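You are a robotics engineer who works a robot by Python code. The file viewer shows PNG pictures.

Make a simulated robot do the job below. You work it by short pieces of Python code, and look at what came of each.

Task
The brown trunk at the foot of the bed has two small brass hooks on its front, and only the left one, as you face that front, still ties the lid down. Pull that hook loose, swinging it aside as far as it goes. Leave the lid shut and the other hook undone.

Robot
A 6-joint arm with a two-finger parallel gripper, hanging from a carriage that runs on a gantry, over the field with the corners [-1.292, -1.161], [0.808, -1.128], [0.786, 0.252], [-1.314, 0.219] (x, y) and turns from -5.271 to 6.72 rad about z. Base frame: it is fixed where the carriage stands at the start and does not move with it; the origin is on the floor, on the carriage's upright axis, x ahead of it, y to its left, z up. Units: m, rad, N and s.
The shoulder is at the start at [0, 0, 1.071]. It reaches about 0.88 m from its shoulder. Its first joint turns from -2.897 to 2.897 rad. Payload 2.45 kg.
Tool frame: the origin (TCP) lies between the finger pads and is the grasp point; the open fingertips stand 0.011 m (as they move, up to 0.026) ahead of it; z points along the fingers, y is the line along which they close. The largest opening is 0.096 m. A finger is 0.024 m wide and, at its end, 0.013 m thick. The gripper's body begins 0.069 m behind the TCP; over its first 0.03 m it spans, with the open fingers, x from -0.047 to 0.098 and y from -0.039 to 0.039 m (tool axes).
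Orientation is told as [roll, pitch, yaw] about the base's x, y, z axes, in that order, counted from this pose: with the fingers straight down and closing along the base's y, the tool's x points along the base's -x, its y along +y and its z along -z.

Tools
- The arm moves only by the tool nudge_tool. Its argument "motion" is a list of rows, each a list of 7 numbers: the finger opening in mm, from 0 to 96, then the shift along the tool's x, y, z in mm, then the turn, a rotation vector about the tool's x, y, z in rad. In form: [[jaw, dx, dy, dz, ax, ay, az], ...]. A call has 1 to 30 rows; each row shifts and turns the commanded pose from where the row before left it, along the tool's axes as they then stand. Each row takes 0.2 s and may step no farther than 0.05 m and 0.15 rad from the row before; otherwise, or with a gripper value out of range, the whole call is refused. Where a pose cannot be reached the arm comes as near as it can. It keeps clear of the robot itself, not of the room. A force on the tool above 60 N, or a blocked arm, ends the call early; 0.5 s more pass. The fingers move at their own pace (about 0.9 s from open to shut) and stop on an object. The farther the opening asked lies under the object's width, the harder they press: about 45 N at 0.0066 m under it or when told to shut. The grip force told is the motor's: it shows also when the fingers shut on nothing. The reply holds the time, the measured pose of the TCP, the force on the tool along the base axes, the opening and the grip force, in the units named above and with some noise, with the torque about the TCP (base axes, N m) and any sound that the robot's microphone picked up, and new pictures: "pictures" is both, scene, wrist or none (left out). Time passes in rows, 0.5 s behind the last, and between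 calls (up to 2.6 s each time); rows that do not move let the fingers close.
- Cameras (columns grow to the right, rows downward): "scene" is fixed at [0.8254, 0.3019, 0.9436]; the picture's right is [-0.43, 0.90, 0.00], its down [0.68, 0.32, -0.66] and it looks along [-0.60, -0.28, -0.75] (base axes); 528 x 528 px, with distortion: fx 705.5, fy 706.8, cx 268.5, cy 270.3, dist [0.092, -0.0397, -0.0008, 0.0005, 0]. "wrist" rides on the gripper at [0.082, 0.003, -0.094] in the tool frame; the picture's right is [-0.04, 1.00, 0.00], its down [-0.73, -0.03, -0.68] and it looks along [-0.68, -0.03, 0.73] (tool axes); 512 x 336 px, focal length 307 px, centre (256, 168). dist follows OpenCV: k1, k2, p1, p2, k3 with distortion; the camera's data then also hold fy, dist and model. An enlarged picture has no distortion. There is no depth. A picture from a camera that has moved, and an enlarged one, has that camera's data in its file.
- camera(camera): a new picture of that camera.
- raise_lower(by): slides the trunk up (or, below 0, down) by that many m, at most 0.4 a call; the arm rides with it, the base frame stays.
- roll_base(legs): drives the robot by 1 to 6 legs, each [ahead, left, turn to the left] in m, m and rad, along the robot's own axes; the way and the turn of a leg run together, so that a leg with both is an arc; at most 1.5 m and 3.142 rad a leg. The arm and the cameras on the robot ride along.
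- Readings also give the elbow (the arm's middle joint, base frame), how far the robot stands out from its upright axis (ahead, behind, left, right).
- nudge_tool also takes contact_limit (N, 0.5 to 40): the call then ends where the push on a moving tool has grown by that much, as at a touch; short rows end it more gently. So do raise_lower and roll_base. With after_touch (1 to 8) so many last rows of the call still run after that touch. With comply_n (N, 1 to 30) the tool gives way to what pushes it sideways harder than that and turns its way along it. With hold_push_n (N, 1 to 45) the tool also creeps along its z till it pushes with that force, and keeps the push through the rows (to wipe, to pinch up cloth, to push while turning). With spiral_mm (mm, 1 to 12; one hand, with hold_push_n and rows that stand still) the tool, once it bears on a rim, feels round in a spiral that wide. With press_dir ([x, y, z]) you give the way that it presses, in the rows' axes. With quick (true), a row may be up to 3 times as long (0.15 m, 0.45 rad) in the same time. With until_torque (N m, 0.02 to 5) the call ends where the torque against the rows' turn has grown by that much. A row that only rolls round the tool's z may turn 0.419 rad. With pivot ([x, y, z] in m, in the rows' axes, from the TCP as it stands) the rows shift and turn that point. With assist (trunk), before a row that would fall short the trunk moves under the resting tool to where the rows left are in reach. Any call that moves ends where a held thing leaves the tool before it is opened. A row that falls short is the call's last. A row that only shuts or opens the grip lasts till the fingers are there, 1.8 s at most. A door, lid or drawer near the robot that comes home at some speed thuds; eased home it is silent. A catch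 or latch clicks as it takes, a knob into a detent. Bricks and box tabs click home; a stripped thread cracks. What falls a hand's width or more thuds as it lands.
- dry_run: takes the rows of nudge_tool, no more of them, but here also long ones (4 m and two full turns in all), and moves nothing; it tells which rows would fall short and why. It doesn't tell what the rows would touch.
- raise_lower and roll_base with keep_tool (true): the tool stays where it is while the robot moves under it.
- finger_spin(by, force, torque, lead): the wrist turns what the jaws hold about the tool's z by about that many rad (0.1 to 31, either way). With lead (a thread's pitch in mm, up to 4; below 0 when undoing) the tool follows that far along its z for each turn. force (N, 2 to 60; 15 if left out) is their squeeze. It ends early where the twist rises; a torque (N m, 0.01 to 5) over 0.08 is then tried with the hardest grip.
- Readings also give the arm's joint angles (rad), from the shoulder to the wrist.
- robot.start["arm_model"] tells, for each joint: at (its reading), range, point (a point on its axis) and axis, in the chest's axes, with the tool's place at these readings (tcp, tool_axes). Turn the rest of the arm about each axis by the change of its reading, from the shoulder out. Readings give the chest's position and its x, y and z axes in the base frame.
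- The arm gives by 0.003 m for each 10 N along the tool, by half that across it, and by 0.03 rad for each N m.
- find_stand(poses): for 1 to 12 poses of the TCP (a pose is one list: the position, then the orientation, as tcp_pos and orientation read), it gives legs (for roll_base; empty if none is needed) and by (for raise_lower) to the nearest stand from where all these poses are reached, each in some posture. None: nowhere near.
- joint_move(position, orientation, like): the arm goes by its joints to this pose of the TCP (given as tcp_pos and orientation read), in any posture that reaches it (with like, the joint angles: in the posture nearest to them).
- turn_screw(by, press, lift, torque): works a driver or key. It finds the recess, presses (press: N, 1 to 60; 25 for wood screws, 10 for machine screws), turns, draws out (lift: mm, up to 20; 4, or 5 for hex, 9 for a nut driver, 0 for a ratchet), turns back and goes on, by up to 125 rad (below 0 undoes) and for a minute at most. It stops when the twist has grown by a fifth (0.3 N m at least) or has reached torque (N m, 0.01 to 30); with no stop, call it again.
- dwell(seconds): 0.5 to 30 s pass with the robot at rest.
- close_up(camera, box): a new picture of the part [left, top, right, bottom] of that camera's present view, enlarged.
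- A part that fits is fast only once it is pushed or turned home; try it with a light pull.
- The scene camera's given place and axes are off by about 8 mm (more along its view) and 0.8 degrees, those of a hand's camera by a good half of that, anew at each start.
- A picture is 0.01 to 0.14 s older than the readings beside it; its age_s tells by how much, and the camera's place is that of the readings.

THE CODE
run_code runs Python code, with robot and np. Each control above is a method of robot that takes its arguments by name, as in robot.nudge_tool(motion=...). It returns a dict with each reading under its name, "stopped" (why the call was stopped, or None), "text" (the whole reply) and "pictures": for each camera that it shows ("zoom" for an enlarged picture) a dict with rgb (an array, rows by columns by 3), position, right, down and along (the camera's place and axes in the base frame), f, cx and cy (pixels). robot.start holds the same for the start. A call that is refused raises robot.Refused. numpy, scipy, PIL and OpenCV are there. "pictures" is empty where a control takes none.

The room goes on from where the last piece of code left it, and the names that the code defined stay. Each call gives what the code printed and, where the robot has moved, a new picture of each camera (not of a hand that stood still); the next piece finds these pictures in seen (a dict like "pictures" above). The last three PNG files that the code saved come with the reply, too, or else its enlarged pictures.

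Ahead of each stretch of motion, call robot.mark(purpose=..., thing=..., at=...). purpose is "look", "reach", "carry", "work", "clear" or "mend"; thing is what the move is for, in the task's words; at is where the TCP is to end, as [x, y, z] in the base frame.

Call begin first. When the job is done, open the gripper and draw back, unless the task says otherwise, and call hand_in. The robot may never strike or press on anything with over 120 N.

Request:
begin()

```text
The code runs in /workdir/runs/start0.
t: 0.0
tcp_pos: [0.3969, -0.0004, 0.5381]
orientation: [-0.001, 0.001, -0.001]
force: [0.5, -0.6, -0.8]
wrist_torque: [-0.01, 0.01, 0.0]
finger_gap: 0.0964
grasp_force: 0.0
joint angles: [0.002, 0.161, 0.0, 1.63, 0.0, -1.792, -0.002]
elbow: [0.0919, 0.0004, 0.7282]
trunk travel left (down, up): [-0.025, 0.577]
robot x, y, heading: [-0.0009, -0.0016, -0.0]
stands out: [0.444, 0.094, 0.137, 0.094]
chest position: [0.0016, -0.0003, 1.0696]
chest axes: [[1.0, 0.0, 0.0], [0.0, 1.0, 0.0], [0.0, 0.0, 1.0]]
at 0 s; pictures: scene, wrist
```

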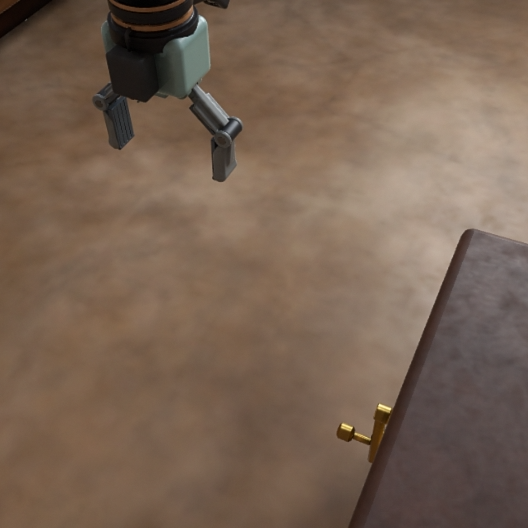

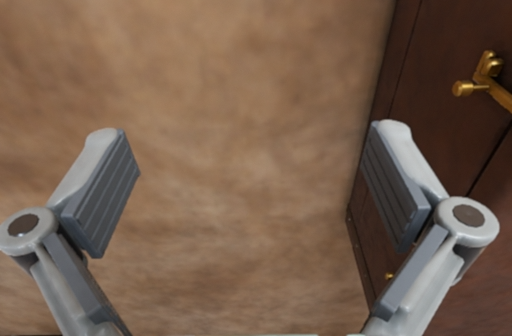

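```python
import numpy as np
from PIL import Image
s=robot.start
for k,v in s.items():
    if k!='pictures': print(k,v)
for k,p in s['pictures'].items():
    print(k,{a:b for a,b in p.items() if a!='rgb'})
r=robot.close_up(camera='scene',box=[320,385,410,475]); zs=r['pictures']['zoom']; Image.fromarray(zs['rgb']).save('zs.png')
print({a:b for a,b in zs.items() if a!='rgb'})
r=robot.close_up(camera='wrist',box=[420,30,512,130]); zw=r['pictures']['zoom']; Image.fromarray(zw['rgb']).save('zw.png')
print({a:b for a,b in zw.items() if a!='rgb'})
r=robot.close_up(camera='wrist',box=[330,200,460,330]); zw2=r['pictures']['zoom']; Image.fromarray(zw2['rgb']).save('zw2.png')
```

```text
stopped None
text t: 0.0
tcp_pos: [0.3969, -0.0004, 0.5381]
orientation: [-0.001, 0.001, -0.001]
force: [0.5, -0.6, -0.8]
wrist_torque: [-0.01, 0.01, 0.0]
finger_gap: 0.0964
grasp_force: 0.0
joint angles: [0.002, 0.161, 0.0, 1.63, 0.0, -1.792, -0.002]
elbow: [0.0919, 0.0004, 0.7282]
trunk travel left (down, up): [-0.025, 0.577]
robot x, y, heading: [-0.0009, -0.0016, -0.0]
stands out: [0.444, 0.094, 0.137, 0.094]
chest position: [0.0016, -0.0003, 1.0696]
chest axes: [[1.0, 0.0, 0.0], [0.0, 1.0, 0.0], [0.0, 0.0, 1.0]]
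t 0.0
tcp_pos [0.3969, -0.0004, 0.5381]
orientation [-0.001, 0.001, -0.001]
force [0.5, -0.6, -0.8]
wrist_torque [-0.01, 0.01, 0.0]
finger_gap 0.0964
grasp_force 0.0
joint angles [0.002, 0.161, 0.0, 1.63, 0.0, -1.792, -0.002]
elbow [0.0919, 0.0004, 0.7282]
trunk travel left (down, up) [-0.025, 0.577]
robot x, y, heading [-0.0009, -0.0016, -0.0]
stands out [0.444, 0.094, 0.137, 0.094]
chest position [0.0016, -0.0003, 1.0696]
chest axes [[1.0, 0.0, 0.0], [0.0, 1.0, 0.0], [0.0, 0.0, 1.0]]
arm_model {'at': [0.0014, 0.16144, 0.0, 1.63101, 0.0, -1.79245, -0.0014], 'range': [[-2.86234, 2.86234], [-1.15192, 2.16421], [0.0, 0.0], [0.03491, 2.56563], [-2.86234, 2.86234], [-2.00713, 0.95993], [-3.00197, 3.00197]], 'point': [[0.0, 0.0, 0.1009], [0.0, 0.0, 0.0], [0.0171, 0.0, -0.1048], [0.0929, -0.0001, -0.3435], [0.1958, -0.0003, -0.3577], [0.3975, -0.0006, -0.3123], [0.3974, -0.0006, -0.3823]], 'axis': [[0.0, 0.0, -1.0], [-0.0015, -1.0, 0.0], [0.0, 0.0, 0.0], [-0.0015, -1.0, 0.0], [0.9756, -0.0014, 0.2198], [-0.0015, -1.0, 0.0001], [0.0, -0.0001, -1.0]], 'slides': [False, False, False, False, False, False, False], 'tcp': [0.3974, -0.0006, -0.5339], 'tool_axes': [[-1.0, 0.0001, 0.0], [0.0001, 1.0, -0.0001], [0.0, -0.0001, -1.0]]}
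scene {'position': array([0.8254, 0.3019, 0.9436]), 'right': array([-0.4257,  0.9049,  0.    ]), 'down': array([ 0.6767,  0.3183, -0.6639]), 'along': array([-0.6007, -0.2826, -0.7478]), 'f': 705.5, 'cx': 268.5, 'cy': 270.3, 'fy': 706.8, 'dist': array([ 0.092 , -0.0397, -0.0008,  0.0005,  0.    ]), 'model': 'radial', 'age_s': 0.118}
wrist {'position': array([0.3137, 0.0027, 0.6309]), 'right': array([ 3.890e-02,  9.992e-01, -5.000e-04]), 'down': array([ 0.7334, -0.0283,  0.6792]), 'along': array([ 0.6786, -0.0268, -0.734 ]), 'f': 307.4, 'cx': 256.0, 'cy': 168.0, 'age_s': 0.12}
{'position': array([0.8254, 0.3019, 0.9436]), 'right': array([-0.4257,  0.9049,  0.    ]), 'down': array([ 0.6767,  0.3183, -0.6639]), 'along': array([-0.6007, -0.2826, -0.7478]), 'f': 4159.3, 'cx': -301.5, 'cy': -669.7, 'age_s': 0.118}
{'position': array([0.3137, 0.0027, 0.6309]), 'right': array([ 3.890e-02,  9.992e-01, -5.000e-04]), 'down': array([ 0.7334, -0.0283,  0.6792]), 'along': array([ 0.6786, -0.0268, -0.734 ]), 'f': 1032.7, 'cx': -348.2, 'cy': 463.7, 'age_s': 0.12}
at 0 s; pictures: zs.png, zw.png, zw2.png
```

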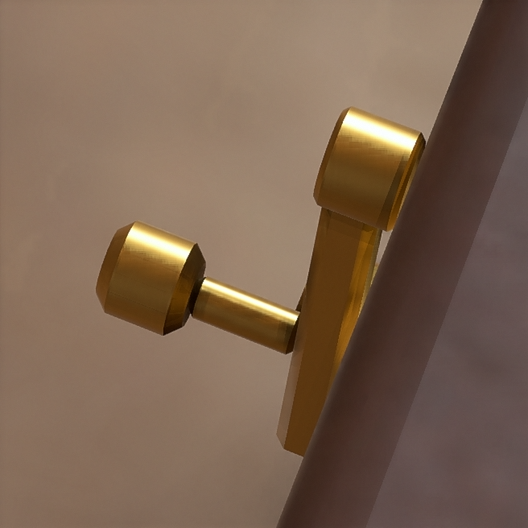

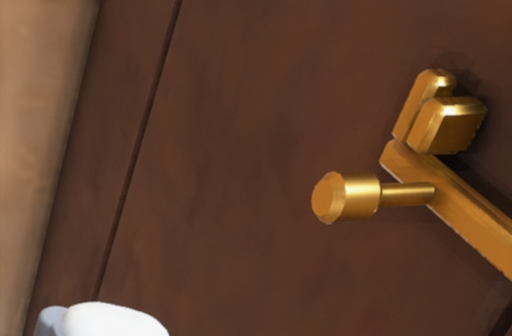

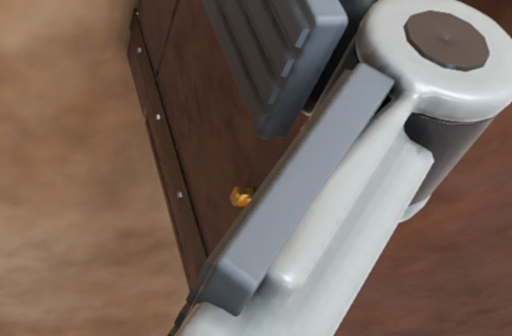

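```python
import cv2
def ray(p,u,v):
    if 'dist' in p and p.get('dist') is not None:
        K=np.array([[p['f'],0,p['cx']],[0,p.get('fy',p['f']),p['cy']],[0,0,1]])
        x,y=cv2.undistortPoints(np.array([[[u,v]]],float),K,np.array(p['dist']))[0,0]
    else:
        x,y=(u-p['cx'])/p['f'],(v-p['cy'])/p['f']
    d=np.array(p['along'])+x*np.array(p['right'])+y*np.array(p['down'])
    return np.array(p['position']),d/np.linalg.norm(d)
def tri(rs):
    A=np.zeros((3,3));b=np.zeros(3)
    for o,d in rs:
        M=np.eye(3)-np.outer(d,d);A+=M;b+=M@o
    x=np.linalg.solve(A,b)
    return x,[np.linalg.norm((np.eye(3)-np.outer(d,d))@(x-o)) for o,d in rs]
def proj(p,X):
    d=np.array(X)-p['position'];z=d@p['along']
    return np.array([p['cx']+p['f']*(d@p['right'])/z,p['cy']+p['f']*(d@p['down'])/z])
def onplane(r,ax,val):
    o,d=r;return o+d*(val-o[ax])/d[ax]
np.set_printoptions(precision=4,suppress=True)
print('knob centre',tri([ray(zs,150,278),ray(zw,347,196)]))
print('knob base',tri([ray(zs,298,333),ray(zw,433,193)]))
print('knob end',tri([ray(zs,112,268),ray(zw,327,198)]))
S=s['pictures']['scene'];W=s['pictures']['wrist']
Image.fromarray(S['rgb']).resize((1056,1056),Image.LANCZOS).save('S.png')
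Image.fromarray(W['rgb']).resize((1536,1008),Image.LANCZOS).save('W.png')
```

```text
knob centre (array([0.4867, 0.224 , 0.324 ]), [np.float64(0.0011497941261449014), np.float64(0.0011497941261448636)])
knob base (array([0.4861, 0.25  , 0.3253]), [np.float64(0.0006884497476288943), np.float64(0.0006884497476288785)])
knob end (array([0.4874, 0.2177, 0.3238]), [np.float64(0.0009569166028180136), np.float64(0.0009569166028180486)])
at 0 s; pictures: S.png, W.png
```

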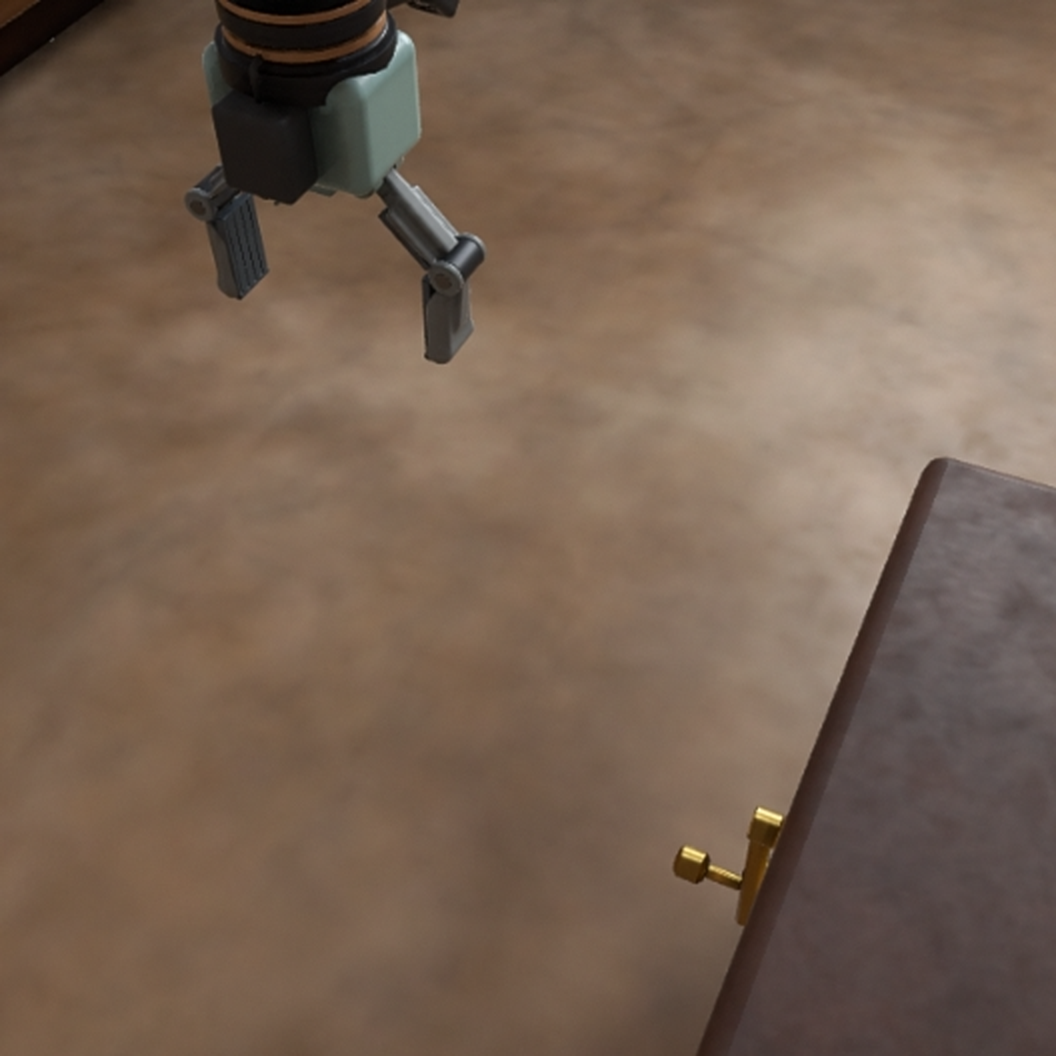

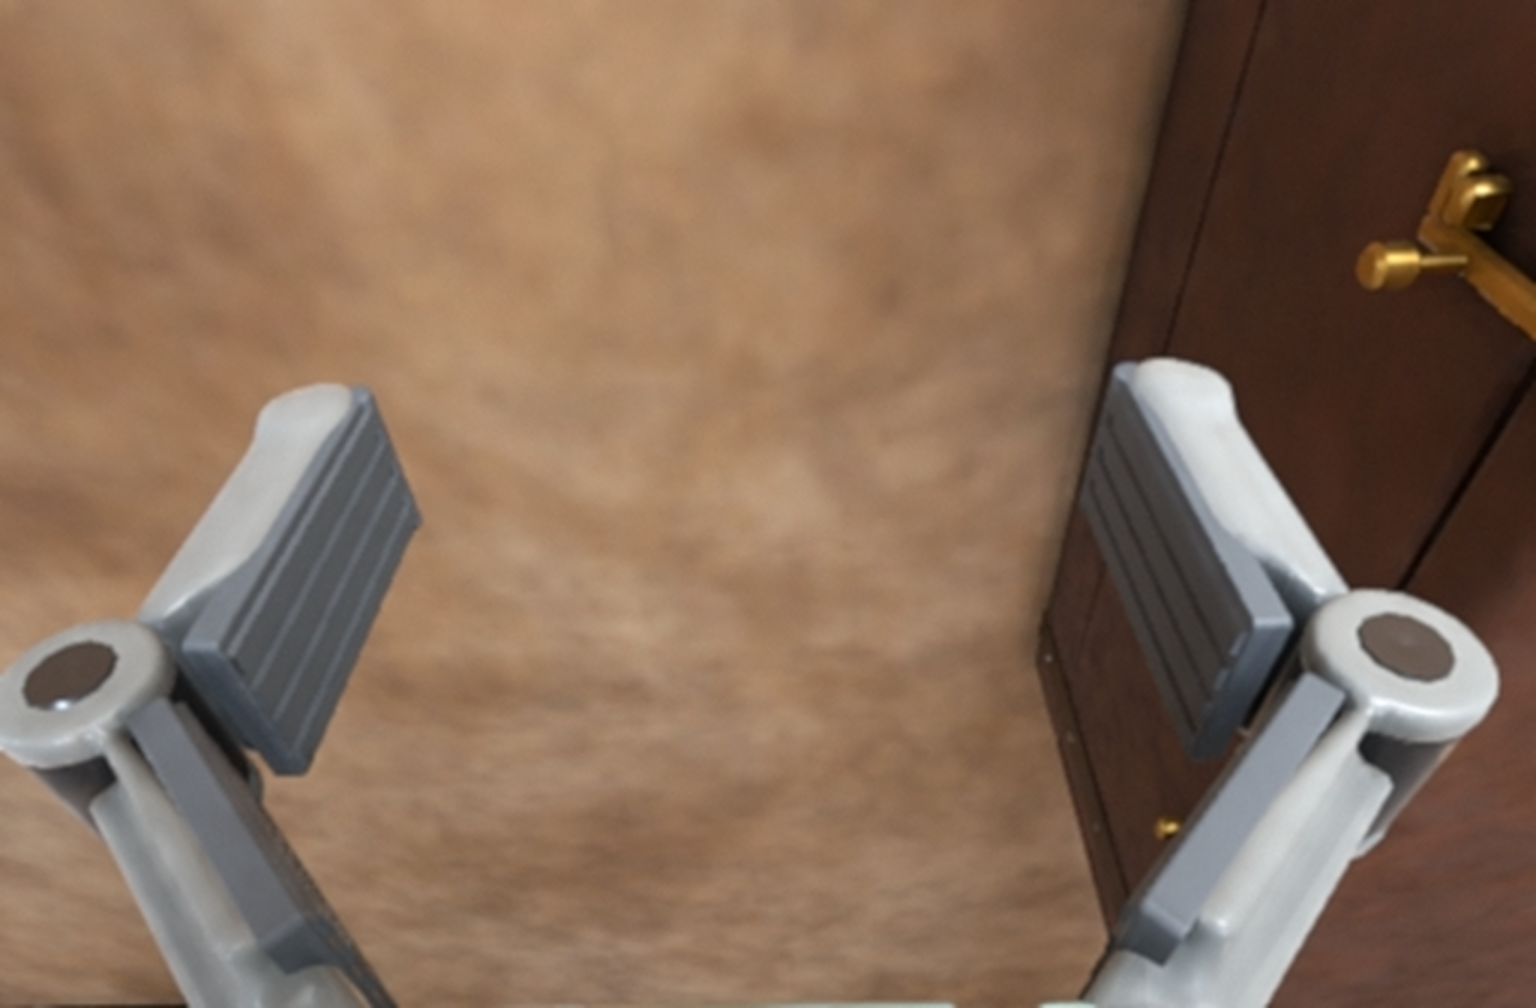

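```python
# trunk yaw from floor edge in wrist pic & lid edge in scene
a=onplane(ray(W,1188/3,5/3),2,0);b=onplane(ray(W,1040/3,630/3),2,0)
print('floor edge',a,b,np.degrees(np.arctan2(*(b-a)[[1,0]])))
for z in (0.42,0.45,0.48,0.5):
    a=onplane(ray(S,925/2,470/2),2,z);b=onplane(ray(S,700/2,1052/2),2,z)
    print(z,a,b,np.degrees(np.arctan2(*(b-a)[[1,0]])))
for y in (0.247,0.25,0.255):
    print(y,'pivot front face centre',onplane(ray(zs,330,158),1,y),'arm bottom',onplane(ray(zs,280,445),1,y))
for nm,uv in dict(armend=(388,152),armup=(505,268),beak0=(397,135),beak1=(428,75),post=(425,125),post2=(470,115)).items():
    print(nm,[onplane(ray(zw,*uv),1,y) for y in (0.25,0.258)])
print('seam',[onplane(ray(W,u/3,v/3),1,0.265) for u,v in [(1530,375),(1402,582),(1245,725)]])
print('far knob',onplane(ray(zw2,240,197),1,0.224),onplane(ray(zw2,240,197),1,0.235))
```

```text
floor edge [0.4852 0.2567 0.    ] [1.0911 0.2624 0.    ] 0.541874847668118
0.42 [0.2758 0.2643 0.42  ] [0.609  0.2671 0.42  ] 0.4821195954847073
0.45 [0.3073 0.2664 0.45  ] [0.6214 0.2691 0.45  ] 0.48211959548472194
0.48 [0.3388 0.2686 0.48  ] [0.6338 0.2711 0.48  ] 0.48211959548471645
0.5 [0.3598 0.27   0.5   ] [0.6421 0.2724 0.5   ] 0.4821195954847124
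0.247 pivot front face centre [0.4695 0.247  0.3535] arm bottom [0.454  0.247  0.2256]
0.25 pivot front face centre [0.489  0.25   0.3858] arm bottom [0.4743 0.25   0.2648]
0.255 pivot front face centre [0.5214 0.255  0.4395] arm bottom [0.5081 0.255  0.3302]
armend [array([0.4865, 0.25  , 0.2962]), array([0.4921, 0.258 , 0.2854])]
armup [array([0.4895, 0.25  , 0.3654]), array([0.4952, 0.258 , 0.3569])]
beak0 [array([0.4801, 0.25  , 0.2966]), array([0.4855, 0.258 , 0.2858])]
beak1 [array([0.459 , 0.25  , 0.2977]), array([0.4637, 0.258 , 0.287 ])]
post [array([0.4718, 0.25  , 0.3069]), array([0.477 , 0.258 , 0.2964])]
post2 [array([0.4612, 0.25  , 0.3231]), array([0.4659, 0.258 , 0.3132])]
seam [array([0.5124, 0.265 , 0.3599]), array([0.6197, 0.265 , 0.361 ]), array([0.7884, 0.265 , 0.3207])]
far knob [0.8479 0.224  0.3536] [0.8745 0.235  0.3398]
at 0 s; pictures: none, as the robot has not moved
```

```python
from scipy.spatial.transform import Rotation as Rot, Slerp
from scipy.optimize import least_squares
am=s['arm_model']
R0=np.diag([-1.,1,-1])
def ori2R(o): return Rot.from_euler('xyz',o).as_matrix()@R0
def R2ori(R): return Rot.from_matrix(R@R0.T).as_euler('xyz')
AX=np.array(am['axis']);PT=np.array(am['point']);AT=np.array(am['at']);RG=np.array(am['range'])
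J=[0,1,3,4,5,6]
def fk(q):
    R=np.eye(3);t=np.zeros(3);pts=[]
    for i,j in enumerate(J):
        pts.append(R@PT[j]+t)
        a=AX[j]/np.linalg.norm(AX[j]);Rj=Rot.from_rotvec(a*(q[i]-AT[j])).as_matrix()
        t=t+R@(PT[j]-Rj@PT[j]);R=R@Rj
    return R@np.array(am['tcp'])+t,R@np.array(am['tool_axes']).T,pts
def ik(p,R,q0):
    def f(q):
        pp,RR,_=fk(q);return np.r_[pp-p,0.3*Rot.from_matrix(RR@R.T).as_rotvec()]
    r=least_squares(f,np.clip(q0,RG[J,0]+1e-3,RG[J,1]-1e-3),bounds=(RG[J,0],RG[J,1]),xtol=1e-6,ftol=1e-6)
    return r.x,np.linalg.norm(r.fun)
piv=np.array([0.489,0.224,0.386]);knob=np.array([0.487,0.224,0.324])
def Ry(phi): return Rot.from_rotvec([0,-phi,0]).as_matrix()   # -z -> +x
def handR(theta,psi): return Ry(psi)@Rot.from_rotvec([theta,0,0]).as_matrix()@Rot.from_rotvec([0,0,np.pi/2]).as_matrix()@R0
print(Ry(np.pi/2)@[0,0,-1],handR(np.radians(45),0))
def poses(theta,psi0,phis):
    out=[]
    for ph in phis:
        R=handR(theta,psi0+ph);k=piv+Ry(ph)@(knob-piv);out.append((k-0.012*R[:,2],R))
    return out
def test(sh,head,theta,psi0,phis,verbose=True):
    Rb=Rot.from_rotvec([0,0,head]).as_matrix()
    P=poses(theta,psi0,phis)
    p0=np.array(sh)+Rb@np.array(am['tcp']);Ra=Rb@R0
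    pre=(P[0][0]-0.06*P[0][1][:,2],P[0][1])
    sl=Slerp([0,1],Rot.from_matrix([Ra,pre[1]]))
    path=[(p0+(pre[0]-p0)*u,sl(u).as_matrix()) for u in np.linspace(0.2,1,5)]+P
    q=AT[J].copy();Q=[]
    for p,R in path:
        q,e=ik(Rb.T@(p-sh),Rb.T@R,q);Q.append(np.r_[q,e])
    Q=np.array(Q)
    if verbose: print('tcp after roll',p0);print(Q)
    return Q
for sh,hd in [((0.27,0.0,1.07),0.3),((0.3,-0.08,1.07),0.6),((0.3,0.05,1.07),0.2)]:
    print(sh,hd);test(np.array(sh),hd,np.radians(42),np.radians(-30),np.radians([0,20,40,60,80,100,120]))
```

```text
[ 1.  0. -0.] [[-0.     -1.      0.    ]
 [-0.7071  0.      0.7071]
 [-0.7071  0.     -0.7071]]
(0.27, 0.0, 1.07) 0.3
tcp after roll [0.6498 0.1169 0.5361]
[[ 0.0557  0.0678  1.6277  0.1803 -1.6628 -0.2357  0.    ]
 [ 0.116   0.0139  1.5469  0.3625 -1.5583 -0.5226  0.    ]
 [ 0.1704  0.0091  1.3844  0.5339 -1.4951 -0.8516  0.    ]
 [ 0.2066  0.064   1.1237  0.6772 -1.4636 -1.2108  0.    ]
 [ 0.2158  0.2253  0.6623  0.7859 -1.4073 -1.6305  0.    ]
 [ 0.0765  0.3775  0.2223  0.9353 -1.1326 -1.7926  0.0085]
 [ 0.0532  0.0855  0.7915  0.9017 -1.0502 -1.7978  0.    ]
 [ 0.0107 -0.0725  1.0242  0.971  -0.8219 -1.9936  0.    ]
 [-0.0504 -0.1717  1.0999  1.2466 -0.5569 -2.414   0.    ]
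 [-0.1178 -0.2451  1.1656  1.6971 -0.397  -3.002   0.019 ]
 [-0.2185 -0.3379  1.4006  1.5812 -0.2367 -3.002   0.083 ]
 [-0.3114 -0.1337  0.7004 -0.1436  0.9599 -1.4939  0.019 ]]
(0.3, -0.08, 1.07) 0.6
tcp after roll [0.6283 0.1439 0.5361]
[[ 0.0504  0.0696  1.626   0.1676 -1.6324 -0.1784  0.    ]
 [ 0.1083  0.0102  1.5528  0.3478 -1.4864 -0.4139  0.    ]
 [ 0.1673 -0.0056  1.404   0.54   -1.3775 -0.7078  0.    ]
 [ 0.2181  0.0352  1.1615  0.7319 -1.314  -1.053   0.    ]
 [ 0.2517  0.1728  0.7407  0.9135 -1.2687 -1.4706  0.    ]
 [ 0.0999  0.3776  0.2223  1.1208 -0.9996 -1.7012  0.0086]
 [ 0.0458  0.0986  0.7742  1.0046 -0.8552 -1.6348  0.    ]
 [-0.0425 -0.0453  0.9952  0.9886 -0.5811 -1.7483  0.    ]
 [-0.161  -0.1257  1.0574  1.2309 -0.2447 -2.1316  0.    ]
 [-0.3019 -0.1431  0.9862  0.1382  0.2316 -1.1765  0.    ]
 [-0.4368 -0.0749  0.7508  0.4303  0.6746 -1.6051  0.    ]
 [-0.4935 -0.0418  0.637   0.4285  0.9599 -1.8059  0.023 ]]
(0.3, 0.05, 1.07) 0.2
tcp after roll [0.6896 0.1284 0.5361]
[[ 0.0675  0.0463  1.6529  0.1839 -1.679  -0.264   0.    ]
 [ 0.1425 -0.0253  1.5898  0.3639 -1.5958 -0.5791  0.    ]
 [ 0.2118 -0.0457  1.4436  0.5204 -1.5592 -0.9304  0.    ]
 [ 0.26   -0.0094  1.2083  0.6329 -1.5544 -1.2982  0.    ]
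 [ 0.2757  0.1043  0.8353  0.694  -1.5311 -1.6892  0.    ]
 [ 0.1356  0.2028  0.4952  0.8053 -1.2845 -1.7794  0.    ]
 [ 0.1261 -0.0376  0.9406  0.8263 -1.1692 -1.8732  0.    ]
 [ 0.1109 -0.18    1.1277  0.934  -0.9523 -2.1194  0.    ]
 [ 0.0869 -0.2755  1.1834  1.2122 -0.7279 -2.551   0.    ]
 [ 0.0334 -0.351   1.251   1.5468 -0.5928 -3.002   0.0222]
 [-0.1276 -0.4449  1.4861  1.5066 -0.3955 -3.002   0.0909]
 [-0.2158 -0.2764  0.8499 -0.3628  0.9599 -1.3773  0.0265]]
at 0 s; pictures: none, as the robot has not moved
```

```python
import time
t0=time.time();res=[]
phis=np.radians([0,15,30,45,60,75,90,105])
for sx in (0.25,0.35,0.45,0.55):
  for sy in (-0.18,-0.08,0.02,0.12):
    for th in (30,40):
      for ps in (-45,-30):
        if time.time()-t0>100: break
        hd=np.arctan2(0.13-sy,0.55-sx)
        Q=test(np.array([sx,sy,1.07]),hd,np.radians(th),np.radians(ps),phis,False)
        marg=np.minimum(Q[:,:6]-RG[J,0],RG[J,1]-Q[:,:6])
        res.append((sx,sy,th,ps,Q[:,6].max(),marg.min(),Q[5:,2].min(),np.abs(Q[5:,4]).min(),np.abs(np.diff(Q[5:,:6],axis=0)).max()))
res=np.array(res);print(len(res),time.time()-t0)
print(res[res[:,4]<0.002])
```

```text
64 17.34060788154602
[[  0.35    -0.08    30.     -30.       0.       0.3481   0.6606   0.3685
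    0.7967]
 [  0.35    -0.08    40.     -30.       0.       0.04     0.5814   0.1051
    0.8607]
 [  0.45    -0.08    30.     -45.       0.       0.357    0.4791   0.5401
    0.5758]
 [  0.45    -0.08    30.     -30.       0.       0.3657   0.5636   0.5081
    0.6233]
 [  0.45    -0.08    40.     -45.       0.       0.3795   0.4144   0.2584
    1.0565]
 [  0.45    -0.08    40.     -30.       0.       0.4015   0.657    0.2174
    0.9968]
 [  0.45     0.02    30.     -45.       0.       0.3201   0.7935   0.4224
    1.0636]
 [  0.45     0.02    30.     -30.       0.       0.3366   0.838    0.3838
    0.9676]
 [  0.55    -0.08    30.     -45.       0.       0.3956   0.7814   0.5565
    0.6343]
 [  0.55    -0.08    40.     -45.       0.       0.4324   0.7228   0.2843
    1.1856]
 [  0.55     0.02    30.     -45.       0.       0.3419   0.9867   0.4726
    1.079 ]
 [  0.55     0.02    30.     -30.       0.       0.2897   0.5387   0.4535
    1.14  ]
 [  0.55     0.02    40.     -45.       0.       0.3729   0.8952   0.2807
    2.3278]
 [  0.55     0.02    40.     -30.       0.       0.3012   0.6122   0.2044
    2.5039]]
at 0 s; pictures: none, as the robot has not moved
```

```python
for sx,sy,th,ps in [(0.45,-0.08,30,-40),(0.5,-0.1,32,-45),(0.5,-0.12,35,-45),(0.5,-0.12,35,-30),(0.45,-0.05,35,-45)]:
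    hd=np.arctan2(0.13-sy,0.55-sx)
    print(sx,sy,th,ps,hd);Q=test(np.array([sx,sy,1.07]),hd,np.radians(th),np.radians(ps),phis)
```

```text
0.45 -0.08 30 -40 1.1263771168937977
tcp after roll [0.6214 0.2785 0.5361]
[[ 0.0721  0.0486  1.653   0.1616 -1.6474 -0.1026  0.    ]
 [ 0.1568 -0.0404  1.6146  0.3321 -1.5053 -0.2621  0.    ]
 [ 0.2531 -0.0945  1.5102  0.515  -1.393  -0.4845  0.    ]
 [ 0.3568 -0.1026  1.3298  0.7003 -1.3307 -0.762   0.    ]
 [ 0.4614 -0.0477  1.0435  0.8657 -1.316  -1.0845  0.    ]
 [ 0.2844  0.0713  0.7149  1.012  -1.0812 -1.1777  0.    ]
 [ 0.1932 -0.0863  1.0418  0.836  -0.9234 -1.0319  0.    ]
 [ 0.0605 -0.1874  1.2295  0.5947 -0.7299 -0.8456  0.    ]
 [-0.1159 -0.2518  1.3307  0.1696 -0.5622 -0.4717  0.    ]
 [-0.3251 -0.2773  1.3547 -0.4672 -0.5477  0.1221  0.    ]
 [-0.539  -0.2607  1.3029 -0.9526 -0.7272  0.5653  0.    ]
 [-0.7256 -0.202   1.1723 -1.211  -0.9777  0.7747  0.    ]
 [-0.8664 -0.0984  0.9458 -1.3723 -1.2205  0.8897  0.    ]]
0.5 -0.1 32 -45 1.3567356432310749
tcp after roll [0.585  0.2882 0.5361]
[[ 0.0844  0.0401  1.6579  0.1699 -1.6215 -0.0652  0.    ]
 [ 0.1835 -0.0582  1.6193  0.3544 -1.4477 -0.199   0.    ]
 [ 0.2977 -0.119   1.5065  0.5654 -1.3061 -0.414   0.    ]
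 [ 0.4236 -0.1272  1.3055  0.7961 -1.2303 -0.7055  0.    ]
 [ 0.5554 -0.0576  0.9718  1.0144 -1.227  -1.0602  0.    ]
 [ 0.3518  0.0991  0.5929  1.2239 -0.9981 -1.2104  0.    ]
 [ 0.2582 -0.0775  0.9795  0.9933 -0.8308 -0.9944  0.    ]
 [ 0.1206 -0.1762  1.1869  0.6856 -0.6466 -0.7402  0.    ]
 [-0.0583 -0.2329  1.3018  0.1659 -0.5218 -0.2765  0.    ]
 [-0.2622 -0.2491  1.3378 -0.4669 -0.5746  0.3009  0.    ]
 [-0.4624 -0.2241  1.2974 -0.8772 -0.7809  0.6495  0.    ]
 [-0.6331 -0.1599  1.178  -1.1044 -1.0249  0.8051  0.    ]
 [-0.7623 -0.0548  0.9646 -1.258  -1.2502  0.8898  0.    ]]
0.5 -0.12 35 -45 1.3734007669450157
tcp after roll [0.5785 0.2696 0.5361]
[[ 0.0836  0.0421  1.6539  0.1696 -1.6076 -0.0584  0.    ]
 [ 0.1806 -0.0542  1.6105  0.3568 -1.4177 -0.1876  0.    ]
 [ 0.2908 -0.1125  1.4909  0.5785 -1.2588 -0.4039  0.    ]
 [ 0.4103 -0.1163  1.279   0.8337 -1.1684 -0.7077  0.    ]
 [ 0.5326 -0.0361  0.9203  1.0927 -1.1604 -1.0899  0.    ]
 [ 0.3303  0.1659  0.4605  1.3534 -0.9413 -1.3131  0.    ]
 [ 0.2427 -0.038   0.9095  1.0895 -0.7667 -1.0572  0.    ]
 [ 0.1152 -0.1381  1.1243  0.7643 -0.5783 -0.7962  0.    ]
 [-0.0488 -0.1946  1.2424  0.1969 -0.4496 -0.2998  0.    ]
 [-0.235  -0.212   1.2814 -0.5049 -0.5035  0.3297  0.    ]
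 [-0.4194 -0.1901  1.2448 -0.9382 -0.7102  0.6852  0.    ]
 [-0.5796 -0.1299  1.1298 -1.1721 -0.9533  0.8343  0.    ]
 [-0.7035 -0.028   0.9194 -1.3311 -1.181   0.9143  0.    ]]
0.5 -0.12 35 -30 1.3734007669450157
tcp after roll [0.5785 0.2696 0.5361]
[[ 0.0472  0.0337  1.6741  0.1178 -1.6042 -0.0428  0.    ]
 [ 0.1037 -0.0785  1.6651  0.2499 -1.3967 -0.1348  0.    ]
 [ 0.1725 -0.1646  1.5984  0.4175 -1.1919 -0.298   0.    ]
 [ 0.2547 -0.2133  1.4672  0.6452 -1.0238 -0.5573  0.    ]
 [ 0.3513 -0.2121  1.2577  0.9383 -0.9344 -0.9235  0.    ]
 [ 0.1781 -0.052   0.9173  1.1131 -0.7199 -1.0325  0.    ]
 [ 0.0486 -0.1359  1.0975  0.7646 -0.5224 -0.7527  0.    ]
 [-0.1106 -0.1793  1.1899  0.127  -0.4044 -0.188   0.    ]
 [-0.2837 -0.1855  1.2075 -0.5934 -0.4849  0.4579  0.    ]
 [-0.4495 -0.155   1.1521 -0.9956 -0.6986  0.781   0.    ]
 [-0.5903 -0.0876  1.0181 -1.215  -0.9359  0.918   0.    ]
 [-0.6977  0.0274  0.7749 -1.3716 -1.1573  1.0078  0.    ]
 [-0.7683  0.2802  0.2222 -1.5143 -1.3462  1.2087  0.0056]]
0.45 -0.05 35 -45 1.0636978224025595
tcp after roll [0.6435 0.2971 0.5361]
[[ 0.0875  0.0273  1.671   0.1837 -1.6425 -0.1151  0.    ]
 [ 0.194  -0.0768  1.6339  0.3782 -1.4997 -0.3028  0.    ]
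 [ 0.3184 -0.1358  1.5132  0.5819 -1.4041 -0.5665  0.    ]
 [ 0.4544 -0.1343  1.296   0.7696 -1.379  -0.8865  0.    ]
 [ 0.5922 -0.0455  0.9307  0.9033 -1.4011 -1.25    0.    ]
 [ 0.3816  0.0683  0.6069  1.0823 -1.1625 -1.3478  0.    ]
 [ 0.309  -0.1181  0.993   0.9651 -1.0153 -1.2444  0.    ]
 [ 0.1928 -0.2372  1.2104  0.8323 -0.8024 -1.1629  0.    ]
 [ 0.0201 -0.3225  1.341   0.5835 -0.5515 -0.9572  0.    ]
 [-0.2146 -0.3721  1.398  -0.1039 -0.3706 -0.2913  0.    ]
 [-0.4886 -0.3785  1.3833 -0.9468 -0.5138  0.5445  0.    ]
 [-0.7481 -0.3393  1.297  -1.2495 -0.8288  0.832   0.    ]
 [-0.95   -0.2583  1.1341 -1.3733 -1.1298  0.9194  0.    ]]
at 0 s; pictures: none, as the robot has not moved
```

```python
for sx,sy,th,ps,hd in [(0.39,-0.1,30,-30,0.9),(0.40,-0.09,30,-33,0.95),(0.42,-0.11,30,-30,1.0)]:
    print(sx,sy,th,ps,hd);Q=test(np.array([sx,sy,1.07]),hd,np.radians(th),np.radians(ps),phis)
P=poses(np.radians(30),np.radians(-30),np.radians([0,30,60,90,105]))
print(robot.find_stand(poses=[list(map(float,np.r_[p,R2ori(R)])) for p,R in P])['text'])
```

```text
0.39 -0.1 30 -30 0.9
tcp after roll [0.6375 0.2109 0.5361]
[[ 0.0395  0.0686  1.636   0.1372 -1.652  -0.1258  0.    ]
 [ 0.0849 -0.0028  1.5923  0.2821 -1.5137 -0.2935  0.    ]
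 [ 0.135  -0.0456  1.4962  0.4382 -1.3938 -0.5084  0.    ]
 [ 0.1854 -0.0523  1.3409  0.6037 -1.3049 -0.7687  0.    ]
 [ 0.2311 -0.0123  1.1083  0.7707 -1.2488 -1.0717  0.    ]
 [ 0.0925  0.117   0.7548  0.8893 -1.0123 -1.1677  0.    ]
 [ 0.0033 -0.0222  1.025   0.7071 -0.8483 -1.0417  0.    ]
 [-0.1163 -0.1126  1.1724  0.4484 -0.6529 -0.8573  0.    ]
 [-0.2649 -0.1674  1.2347 -0.0179 -0.4875 -0.4631  0.    ]
 [-0.432  -0.1849  1.2189 -0.7216 -0.4755  0.1748  0.    ]
 [-0.5976 -0.1611  1.1235 -1.2482 -0.6503  0.6403  0.    ]
 [-0.7398 -0.0898  0.9348 -1.5362 -0.8997  0.874   0.    ]
 [-0.8433  0.0676  0.5641 -1.7335 -1.1735  1.0631  0.    ]]
0.4 -0.09 30 -33 0.95
tcp after roll [0.6316 0.2329 0.5361]
[[ 0.0524  0.0642  1.6394  0.1452 -1.6531 -0.125   0.    ]
 [ 0.1127 -0.0104  1.5956  0.2981 -1.5179 -0.2959  0.    ]
 [ 0.1794 -0.0543  1.4954  0.4611 -1.4054 -0.5171  0.    ]
 [ 0.2478 -0.0591  1.3311  0.6293 -1.3293 -0.7844  0.    ]
 [ 0.3121 -0.0128  1.0812  0.7906 -1.2885 -1.0928  0.    ]
 [ 0.1648  0.1104  0.7372  0.9127 -1.0523 -1.1864  0.    ]
 [ 0.078  -0.0376  1.0293  0.7423 -0.8931 -1.0644  0.    ]
 [-0.0418 -0.1345  1.1925  0.5075 -0.6961 -0.899   0.    ]
 [-0.1953 -0.1962  1.2701  0.0861 -0.5166 -0.5446  0.    ]
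 [-0.3736 -0.2209  1.2703 -0.5982 -0.4775  0.0806  0.    ]
 [-0.5555 -0.2045  1.1932 -1.1526 -0.6399  0.5804  0.    ]
 [-0.7157 -0.1435  1.0306 -1.4484 -0.8887  0.8242  0.    ]
 [-0.8359 -0.0208  0.7398 -1.6354 -1.1514  0.9812  0.    ]]
0.42 -0.11 30 -30 1.0
tcp after roll [0.6352 0.2241 0.5361]
[[ 0.0373  0.0628  1.6429  0.1332 -1.6452 -0.1053  0.    ]
 [ 0.0809 -0.0163  1.6075  0.275  -1.4955 -0.2532  0.    ]
 [ 0.1303 -0.0686  1.5209  0.4321 -1.3603 -0.4514  0.    ]
 [ 0.1824 -0.0863  1.3768  0.6063 -1.2558 -0.7019  0.    ]
 [ 0.2329 -0.0596  1.1601  0.7915 -1.1904 -1.0022  0.    ]
 [ 0.0882  0.0734  0.813   0.9152 -0.9582 -1.0943  0.    ]
 [-0.0129 -0.0495  1.0552  0.6976 -0.787  -0.9367  0.    ]
 [-0.1458 -0.1273  1.1868  0.3697 -0.6076 -0.6816  0.    ]
 [-0.3054 -0.1686  1.2357 -0.1786 -0.4995 -0.204   0.    ]
 [-0.4769 -0.1718  1.2072 -0.8037 -0.5629  0.3546  0.    ]
 [-0.6388 -0.1342  1.0985 -1.2111 -0.7602  0.6974  0.    ]
 [-0.772  -0.049   0.8916 -1.4552 -0.9981  0.886   0.    ]
 [-0.8662  0.1473  0.4433 -1.6449 -1.2484  1.0976  0.    ]]
legs: [[0.45, 0.075, 0.0]]
by: 0.0
at 0 s; pictures: scene, wrist
```

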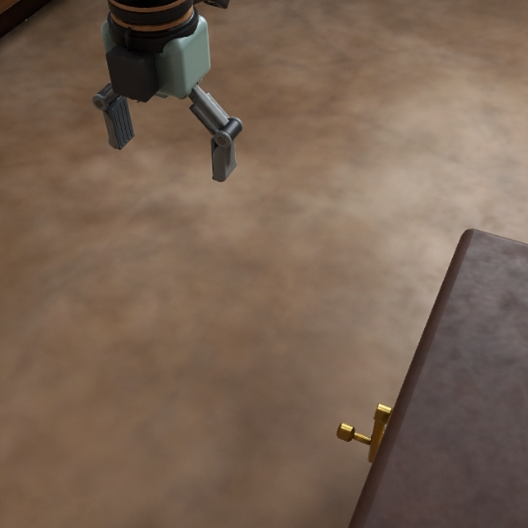

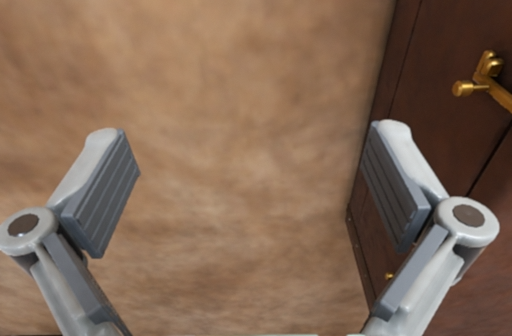

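```python
th=0.98;t=np.array([0.42,-0.10])
V=np.array([[np.sin(th)/th,-(1-np.cos(th))/th],[(1-np.cos(th))/th,np.sin(th)/th]])
v=np.linalg.solve(V,t);print(v)
robot.mark(purpose='reach',thing='left brass hook',at=[0.64,0.23,0.538])
r=robot.roll_base(legs=[[float(v[0]),float(v[1]),th]]);print(r['text'])
```

```text
[ 0.3368 -0.2977]
t: 3.2
tcp_pos: [0.6402, 0.2338, 0.5373]
orientation: [0.0, 0.001, 0.989]
force: [-0.6, -0.7, -0.2]
wrist_torque: [-0.01, 0.0, 0.01]
finger_gap: 0.0964
grasp_force: 0.1
joint angles: [0.002, 0.161, 0.0, 1.632, 0.0, -1.792, -0.002]
elbow: [0.4733, -0.0209, 0.7283]
trunk travel left (down, up): [-0.025, 0.577]
robot x, y, heading: [0.4245, -0.1006, 0.989]
stands out: [0.445, 0.094, 0.137, 0.094]
chest position: [0.4208, -0.0963, 1.0715]
chest axes: [[0.5482, 0.8363, 0.0001], [-0.8363, 0.5482, 0.0], [-0.0001, -0.0001, 1.0]]
at 3 s; pictures: scene, wrist
```

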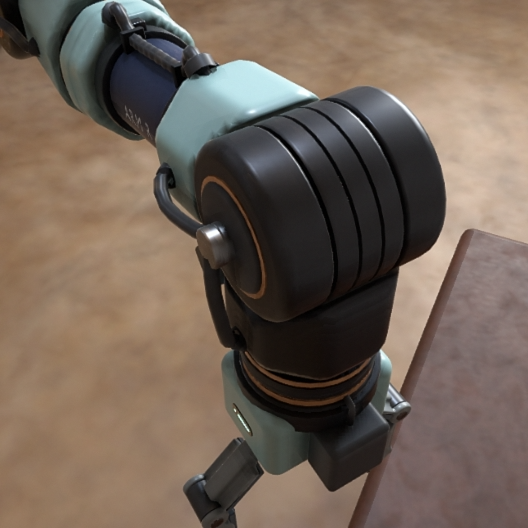

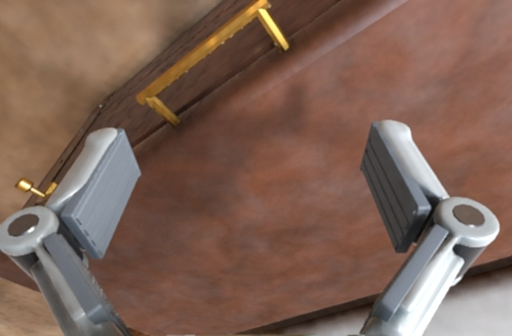

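```python
W2=seen['wrist'];print({a:b for a,b in W2.items() if a!='rgb'})
r=robot.close_up(camera='wrist',box=[0,160,86,216]); z2=r['pictures']['zoom']; Image.fromarray(z2['rgb']).save('z2.png')
r=robot.close_up(camera='wrist',box=[110,0,320,138]); z3=r['pictures']['zoom']; Image.fromarray(z3['rgb']).save('z3.png')
for nm,uv in dict(b1=(287,48),b2=(177,123)).items(): print(nm,onplane(ray(W2,*uv),1,0.265))
print('far knob',tri([ray(zw2,240,197),ray(W2,24,186)]))
for z in (0.38,0.39,0.40):
  print(z,[onplane(ray(W2,*uv),2,z) for uv in [(287,48),(177,123),(264,2),(142,97)]])
```

```text
{'position': array([0.591 , 0.1683, 0.6314]), 'right': array([-0.8138,  0.5811,  0.0005]), 'down': array([0.4269, 0.5974, 0.6789]), 'along': array([ 0.3942,  0.5527, -0.7343]), 'f': 307.4, 'cx': 256.0, 'cy': 168.0, 'age_s': 0.102}
b1 [0.6282 0.265  0.3758]
b2 [0.7566 0.265  0.3762]
far knob (array([0.9553, 0.2415, 0.3404]), [np.float64(0.042040803092710764), np.float64(0.042040803092710806)])
0.38 [array([0.6276, 0.2634, 0.38  ]), array([0.7541, 0.2635, 0.38  ]), array([0.6235, 0.2243, 0.38  ]), array([0.7595, 0.2245, 0.38  ])]
0.39 [array([0.6261, 0.2596, 0.39  ]), array([0.7476, 0.2598, 0.39  ]), array([0.6222, 0.2221, 0.39  ]), array([0.7528, 0.2223, 0.39  ])]
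0.4 [array([0.6247, 0.2559, 0.4   ]), array([0.7411, 0.256 , 0.4   ]), array([0.621 , 0.2198, 0.4   ]), array([0.7461, 0.22  , 0.4   ])]
at 3 s; pictures: z2.png, z3.png
```

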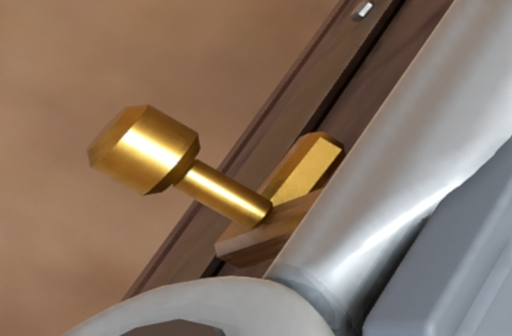

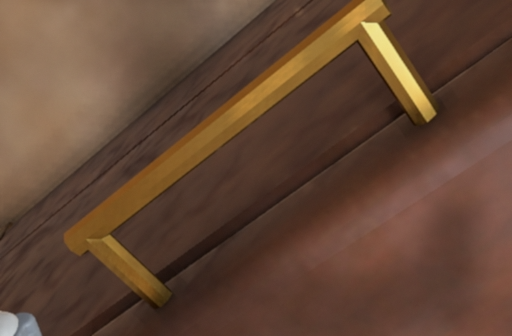

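```python
for y in (0.22,0.225,0.23): print('far knob',onplane(ray(z2,145,150),1,y))
for y in (0.248,0.253): print('far knob base',onplane(ray(z2,265,212),1,y),'arm end',onplane(ray(z2,220,252),1,y),'beak tip',onplane(ray(z2,325,138),1,y))
print('far post',onplane(ray(zw2,240,197),1,0.25))
for y in (0.263,0.268): print('lid top edge',onplane(ray(W2,400,2),1,y),onplane(ray(W2,200,118),1,y))
print('seam',onplane(ray(z3,470,62),1,0.265),onplane(ray(z3,110,315),1,0.265))
```

```text
far knob [0.9518 0.22   0.3874]
far knob [0.9867 0.225  0.3638]
far knob [1.0216 0.23   0.3402]
far knob base [0.9747 0.248  0.3707] arm end [0.9884 0.248  0.3749] beak tip [0.967  0.248  0.3532]
far knob base [0.9988 0.253  0.3543] arm end [1.0134 0.253  0.3588] beak tip [0.9906 0.253  0.3357]
far post [0.9107 0.25   0.321 ]
lid top edge [0.55   0.263  0.4239] [0.7191 0.263  0.4026]
lid top edge [0.5478 0.268  0.4129] [0.7259 0.268  0.3905]
seam [0.6101 0.265  0.353 ] [0.796 0.265 0.355]
at 3 s; pictures: none, as the robot has not moved
```

```python
def rows_from(p,R,path,jaws):
    rows=[]
    for (p1,R1),j in zip(path,jaws):
        d=R.T@(p1-p)*1000;a=Rot.from_matrix(R.T@R1).as_rotvec()
        rows.append([float(j),*map(float,d),*map(float,a)]);p,R=p1,R1
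    return rows
r=robot.camera(camera='wrist')
pc=np.array([0.6402,0.2338,0.5373]);Rc=ori2R([0,0.001,0.989])
TH=np.radians(30);PS=np.radians(-30)
Rg=handR(TH,PS);pre=knob-0.065*Rg[:,2]
sl=Slerp([0,1],Rot.from_matrix([Rc,Rg]))
n=12;us=[(1-np.cos(np.pi*i/n))/2 for i in range(1,n+1)]
ctrl=pre-0.07*Rg[:,2]+np.array([0,0.02,0.02])
path=[((1-u)**2*pc+2*u*(1-u)*ctrl+u*u*pre,sl(u).as_matrix()) for u in us]
rows=rows_from(pc,Rc,path,[96-(96-46)*u for u in us])
print(np.array([p for p,_ in path]));print(np.array(rows))
d=robot.dry_run(motion=rows);print(d['text'])
```

```text
[[0.637  0.2319 0.5342]
 [0.6278 0.2264 0.5251]
 [0.6138 0.2186 0.5108]
 [0.5969 0.2097 0.4925]
 [0.5788 0.2013 0.4718]
 [0.5616 0.1946 0.4501]
 [0.5465 0.1903 0.4292]
 [0.5343 0.1885 0.4102]
 [0.5254 0.1887 0.3944]
 [0.5195 0.1898 0.3826]
 [0.5162 0.191  0.3752]
 [0.5151 0.1915 0.3728]]
[[95.1481  3.3743  1.6202  3.1342 -0.0109 -0.0059 -0.0071]
 [92.6506  9.5928  4.6718  9.118  -0.032  -0.0173 -0.0209]
 [88.6777 14.3715  7.1241 14.2894 -0.0509 -0.0275 -0.0333]
 [83.5    17.1236  8.6181 18.2593 -0.0664 -0.0359 -0.0434]
 [77.4705 17.7003  8.9207 20.8063 -0.0773 -0.0418 -0.0506]
 [71.     16.3956  8.0063 21.8462 -0.0829 -0.0449 -0.0543]
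 [64.5295 13.8225  6.1177 21.3877 -0.0829 -0.0449 -0.0543]
 [58.5    10.6997  3.7519 19.5167 -0.0773 -0.0418 -0.0506]
 [53.3223  7.6308  1.535  16.4089 -0.0664 -0.0359 -0.0434]
 [49.3494  4.9638  0.011  12.3338 -0.0509 -0.0275 -0.0333]
 [46.8519  2.7665 -0.5613  7.6153 -0.032  -0.0173 -0.0209]
 [46.      0.8932 -0.3059  2.5662 -0.0109 -0.0059 -0.0071]]
every row is in reach
at 3 s; pictures: scene, wrist
```

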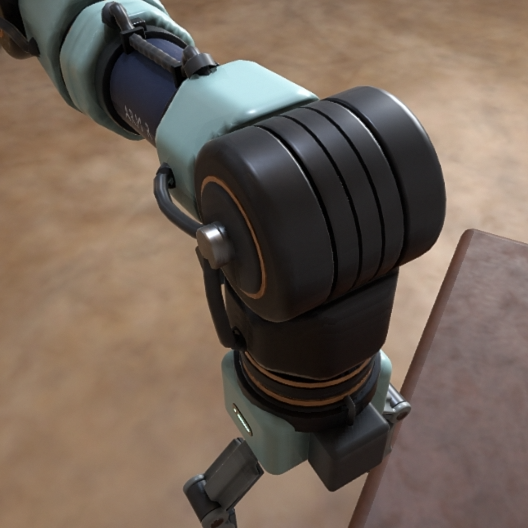

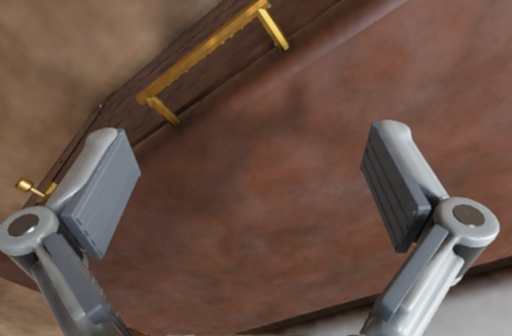

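```python
for x in rows: x[0]=46.
robot.mark(purpose='reach',thing='left brass hook',at=list(map(float,pre)))
r=robot.nudge_tool(motion=rows,pictures='both');print(r['text'])
cmd=(pre.copy(),Rg.copy());r_pre=r
W3=r['pictures']['wrist'];S3=r['pictures']['scene']
Image.fromarray(W3['rgb']).resize((1536,1008),Image.LANCZOS).save('W3.png')
print(pre,R2ori(Rg),proj(W3,knob),proj(W3,[0.489,0.25,0.386]))
```

```text
t: 6.0
tcp_pos: [0.5171, 0.1923, 0.3725]
orientation: [0.587, -0.448, 1.288]
force: [-0.1, -0.5, -0.1]
wrist_torque: [0.0, 0.02, 0.02]
finger_gap: 0.046
grasp_force: 0.1
joint angles: [0.232, -0.072, 0.0, 1.148, 0.796, -1.176, -1.025]
elbow: [0.4316, -0.0904, 0.7159]
joints allow a turn about the tool's z of: [4.014, -1.92]
trunk travel left (down, up): [-0.025, 0.577]
robot x, y, heading: [0.4248, -0.1006, 0.989]
stands out: [0.33, 0.094, 0.137, 0.125]
chest position: [0.4211, -0.0962, 1.0715]
chest axes: [[0.548, 0.8365, 0.0001], [-0.8365, 0.548, 0.0], [-0.0001, -0.0001, 1.0]]
[0.5151 0.1915 0.3728] [ 0.588  -0.4478  1.2898] [256.7939  82.2278] [310.6317 188.1165]
at 6 s; pictures: scene, wrist, W3.png
```

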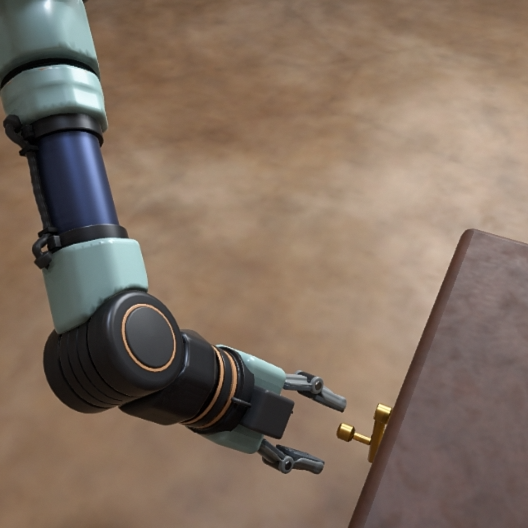

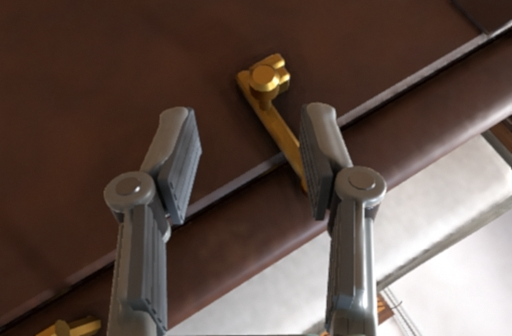

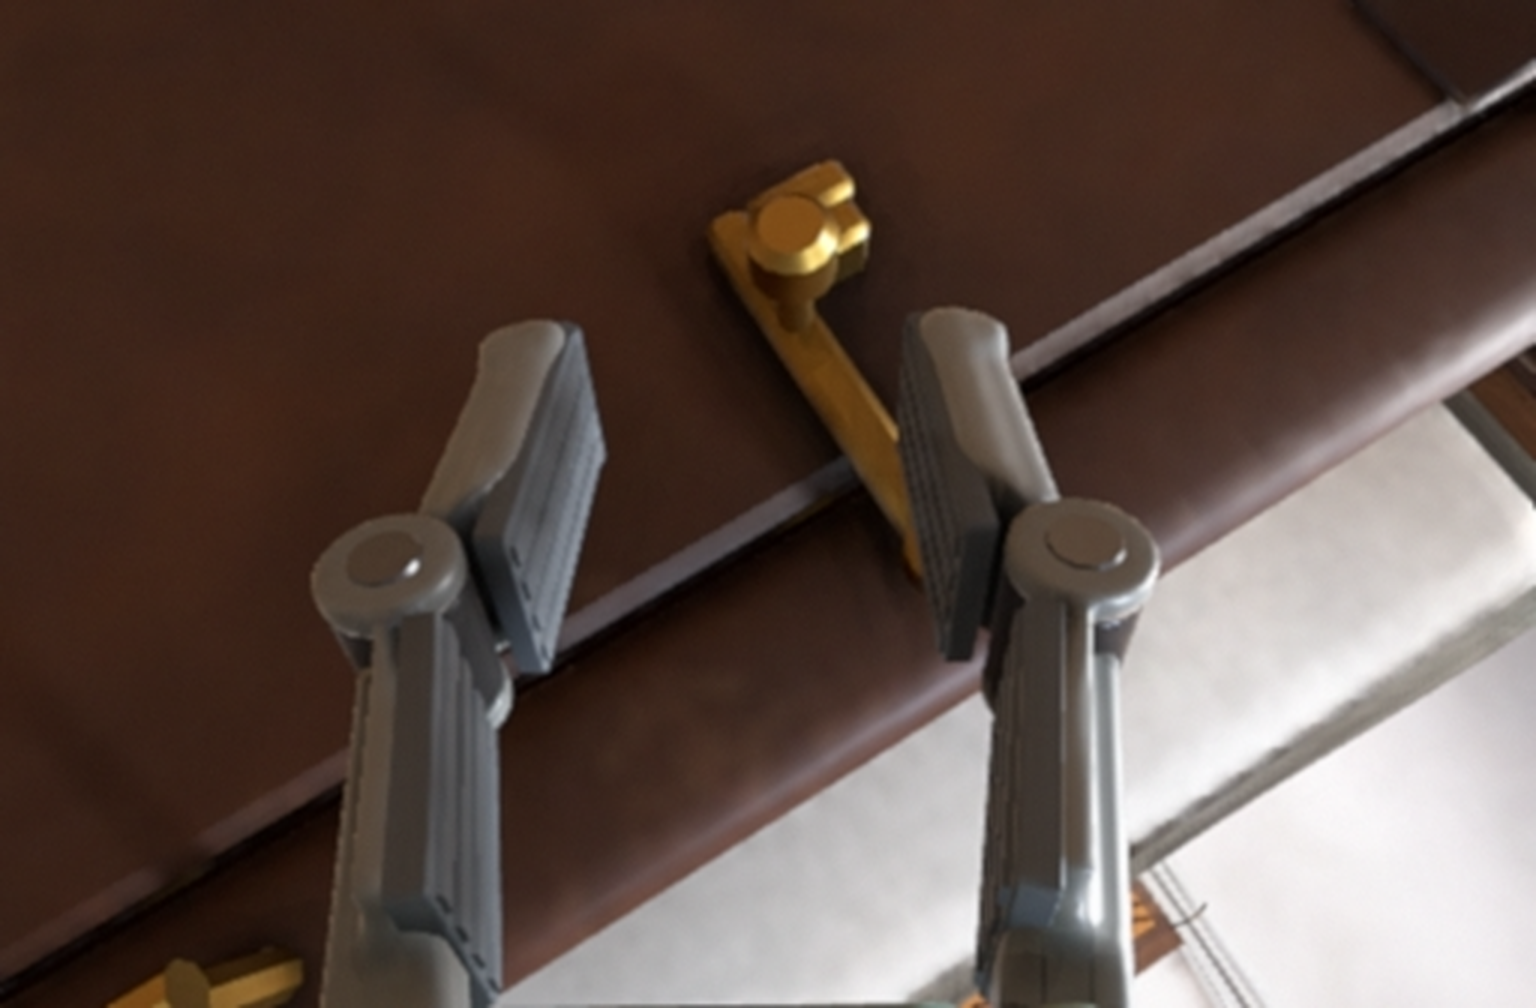

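```python
r=robot.close_up(camera='wrist',box=[200,40,340,210]); z4=r['pictures']['zoom']; Image.fromarray(z4['rgb']).save('z4.png')
r=robot.close_up(camera='scene',box=[275,365,405,495]); z5=r['pictures']['zoom']; Image.fromarray(z5['rgb']).save('z5.png')
r=robot.close_up(camera='wrist',box=[222,48,308,118]); z6=r['pictures']['zoom']; Image.fromarray(z6['rgb']).save('z6.png')
for z in (z4,z5,z6): print({a:b for a,b in z.items() if a!='rgb'},z['rgb'].shape)
print(r['text'])
```

```text
{'position': array([0.5321, 0.0757, 0.4087]), 'right': array([-0.8564,  0.0366,  0.5149]), 'down': array([0.5014, 0.2966, 0.8128]), 'along': array([-0.123 ,  0.9543, -0.2723]), 'f': 607.5, 'cx': 228.3, 'cy': 253.0, 'age_s': 0.104} (336, 512, 3)
{'position': array([0.8254, 0.3019, 0.9436]), 'right': array([-0.4257,  0.9049,  0.    ]), 'down': array([ 0.6767,  0.3183, -0.6639]), 'along': array([-0.6007, -0.2826, -0.7478]), 'f': 2879.3, 'cx': -26.3, 'cy': -382.3, 'age_s': 0.102} (528, 528, 3)
{'position': array([0.5321, 0.0757, 0.4087]), 'right': array([-0.8564,  0.0366,  0.5149]), 'down': array([0.5014, 0.2966, 0.8128]), 'along': array([-0.123 ,  0.9543, -0.2723]), 'f': 1475.3, 'cx': 212.8, 'cy': 576.0, 'age_s': 0.104} (336, 512, 3)
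4.80 times; it has an f, cx and cy of its own
at 6 s; pictures: z4.png, z5.png, z6.png
```

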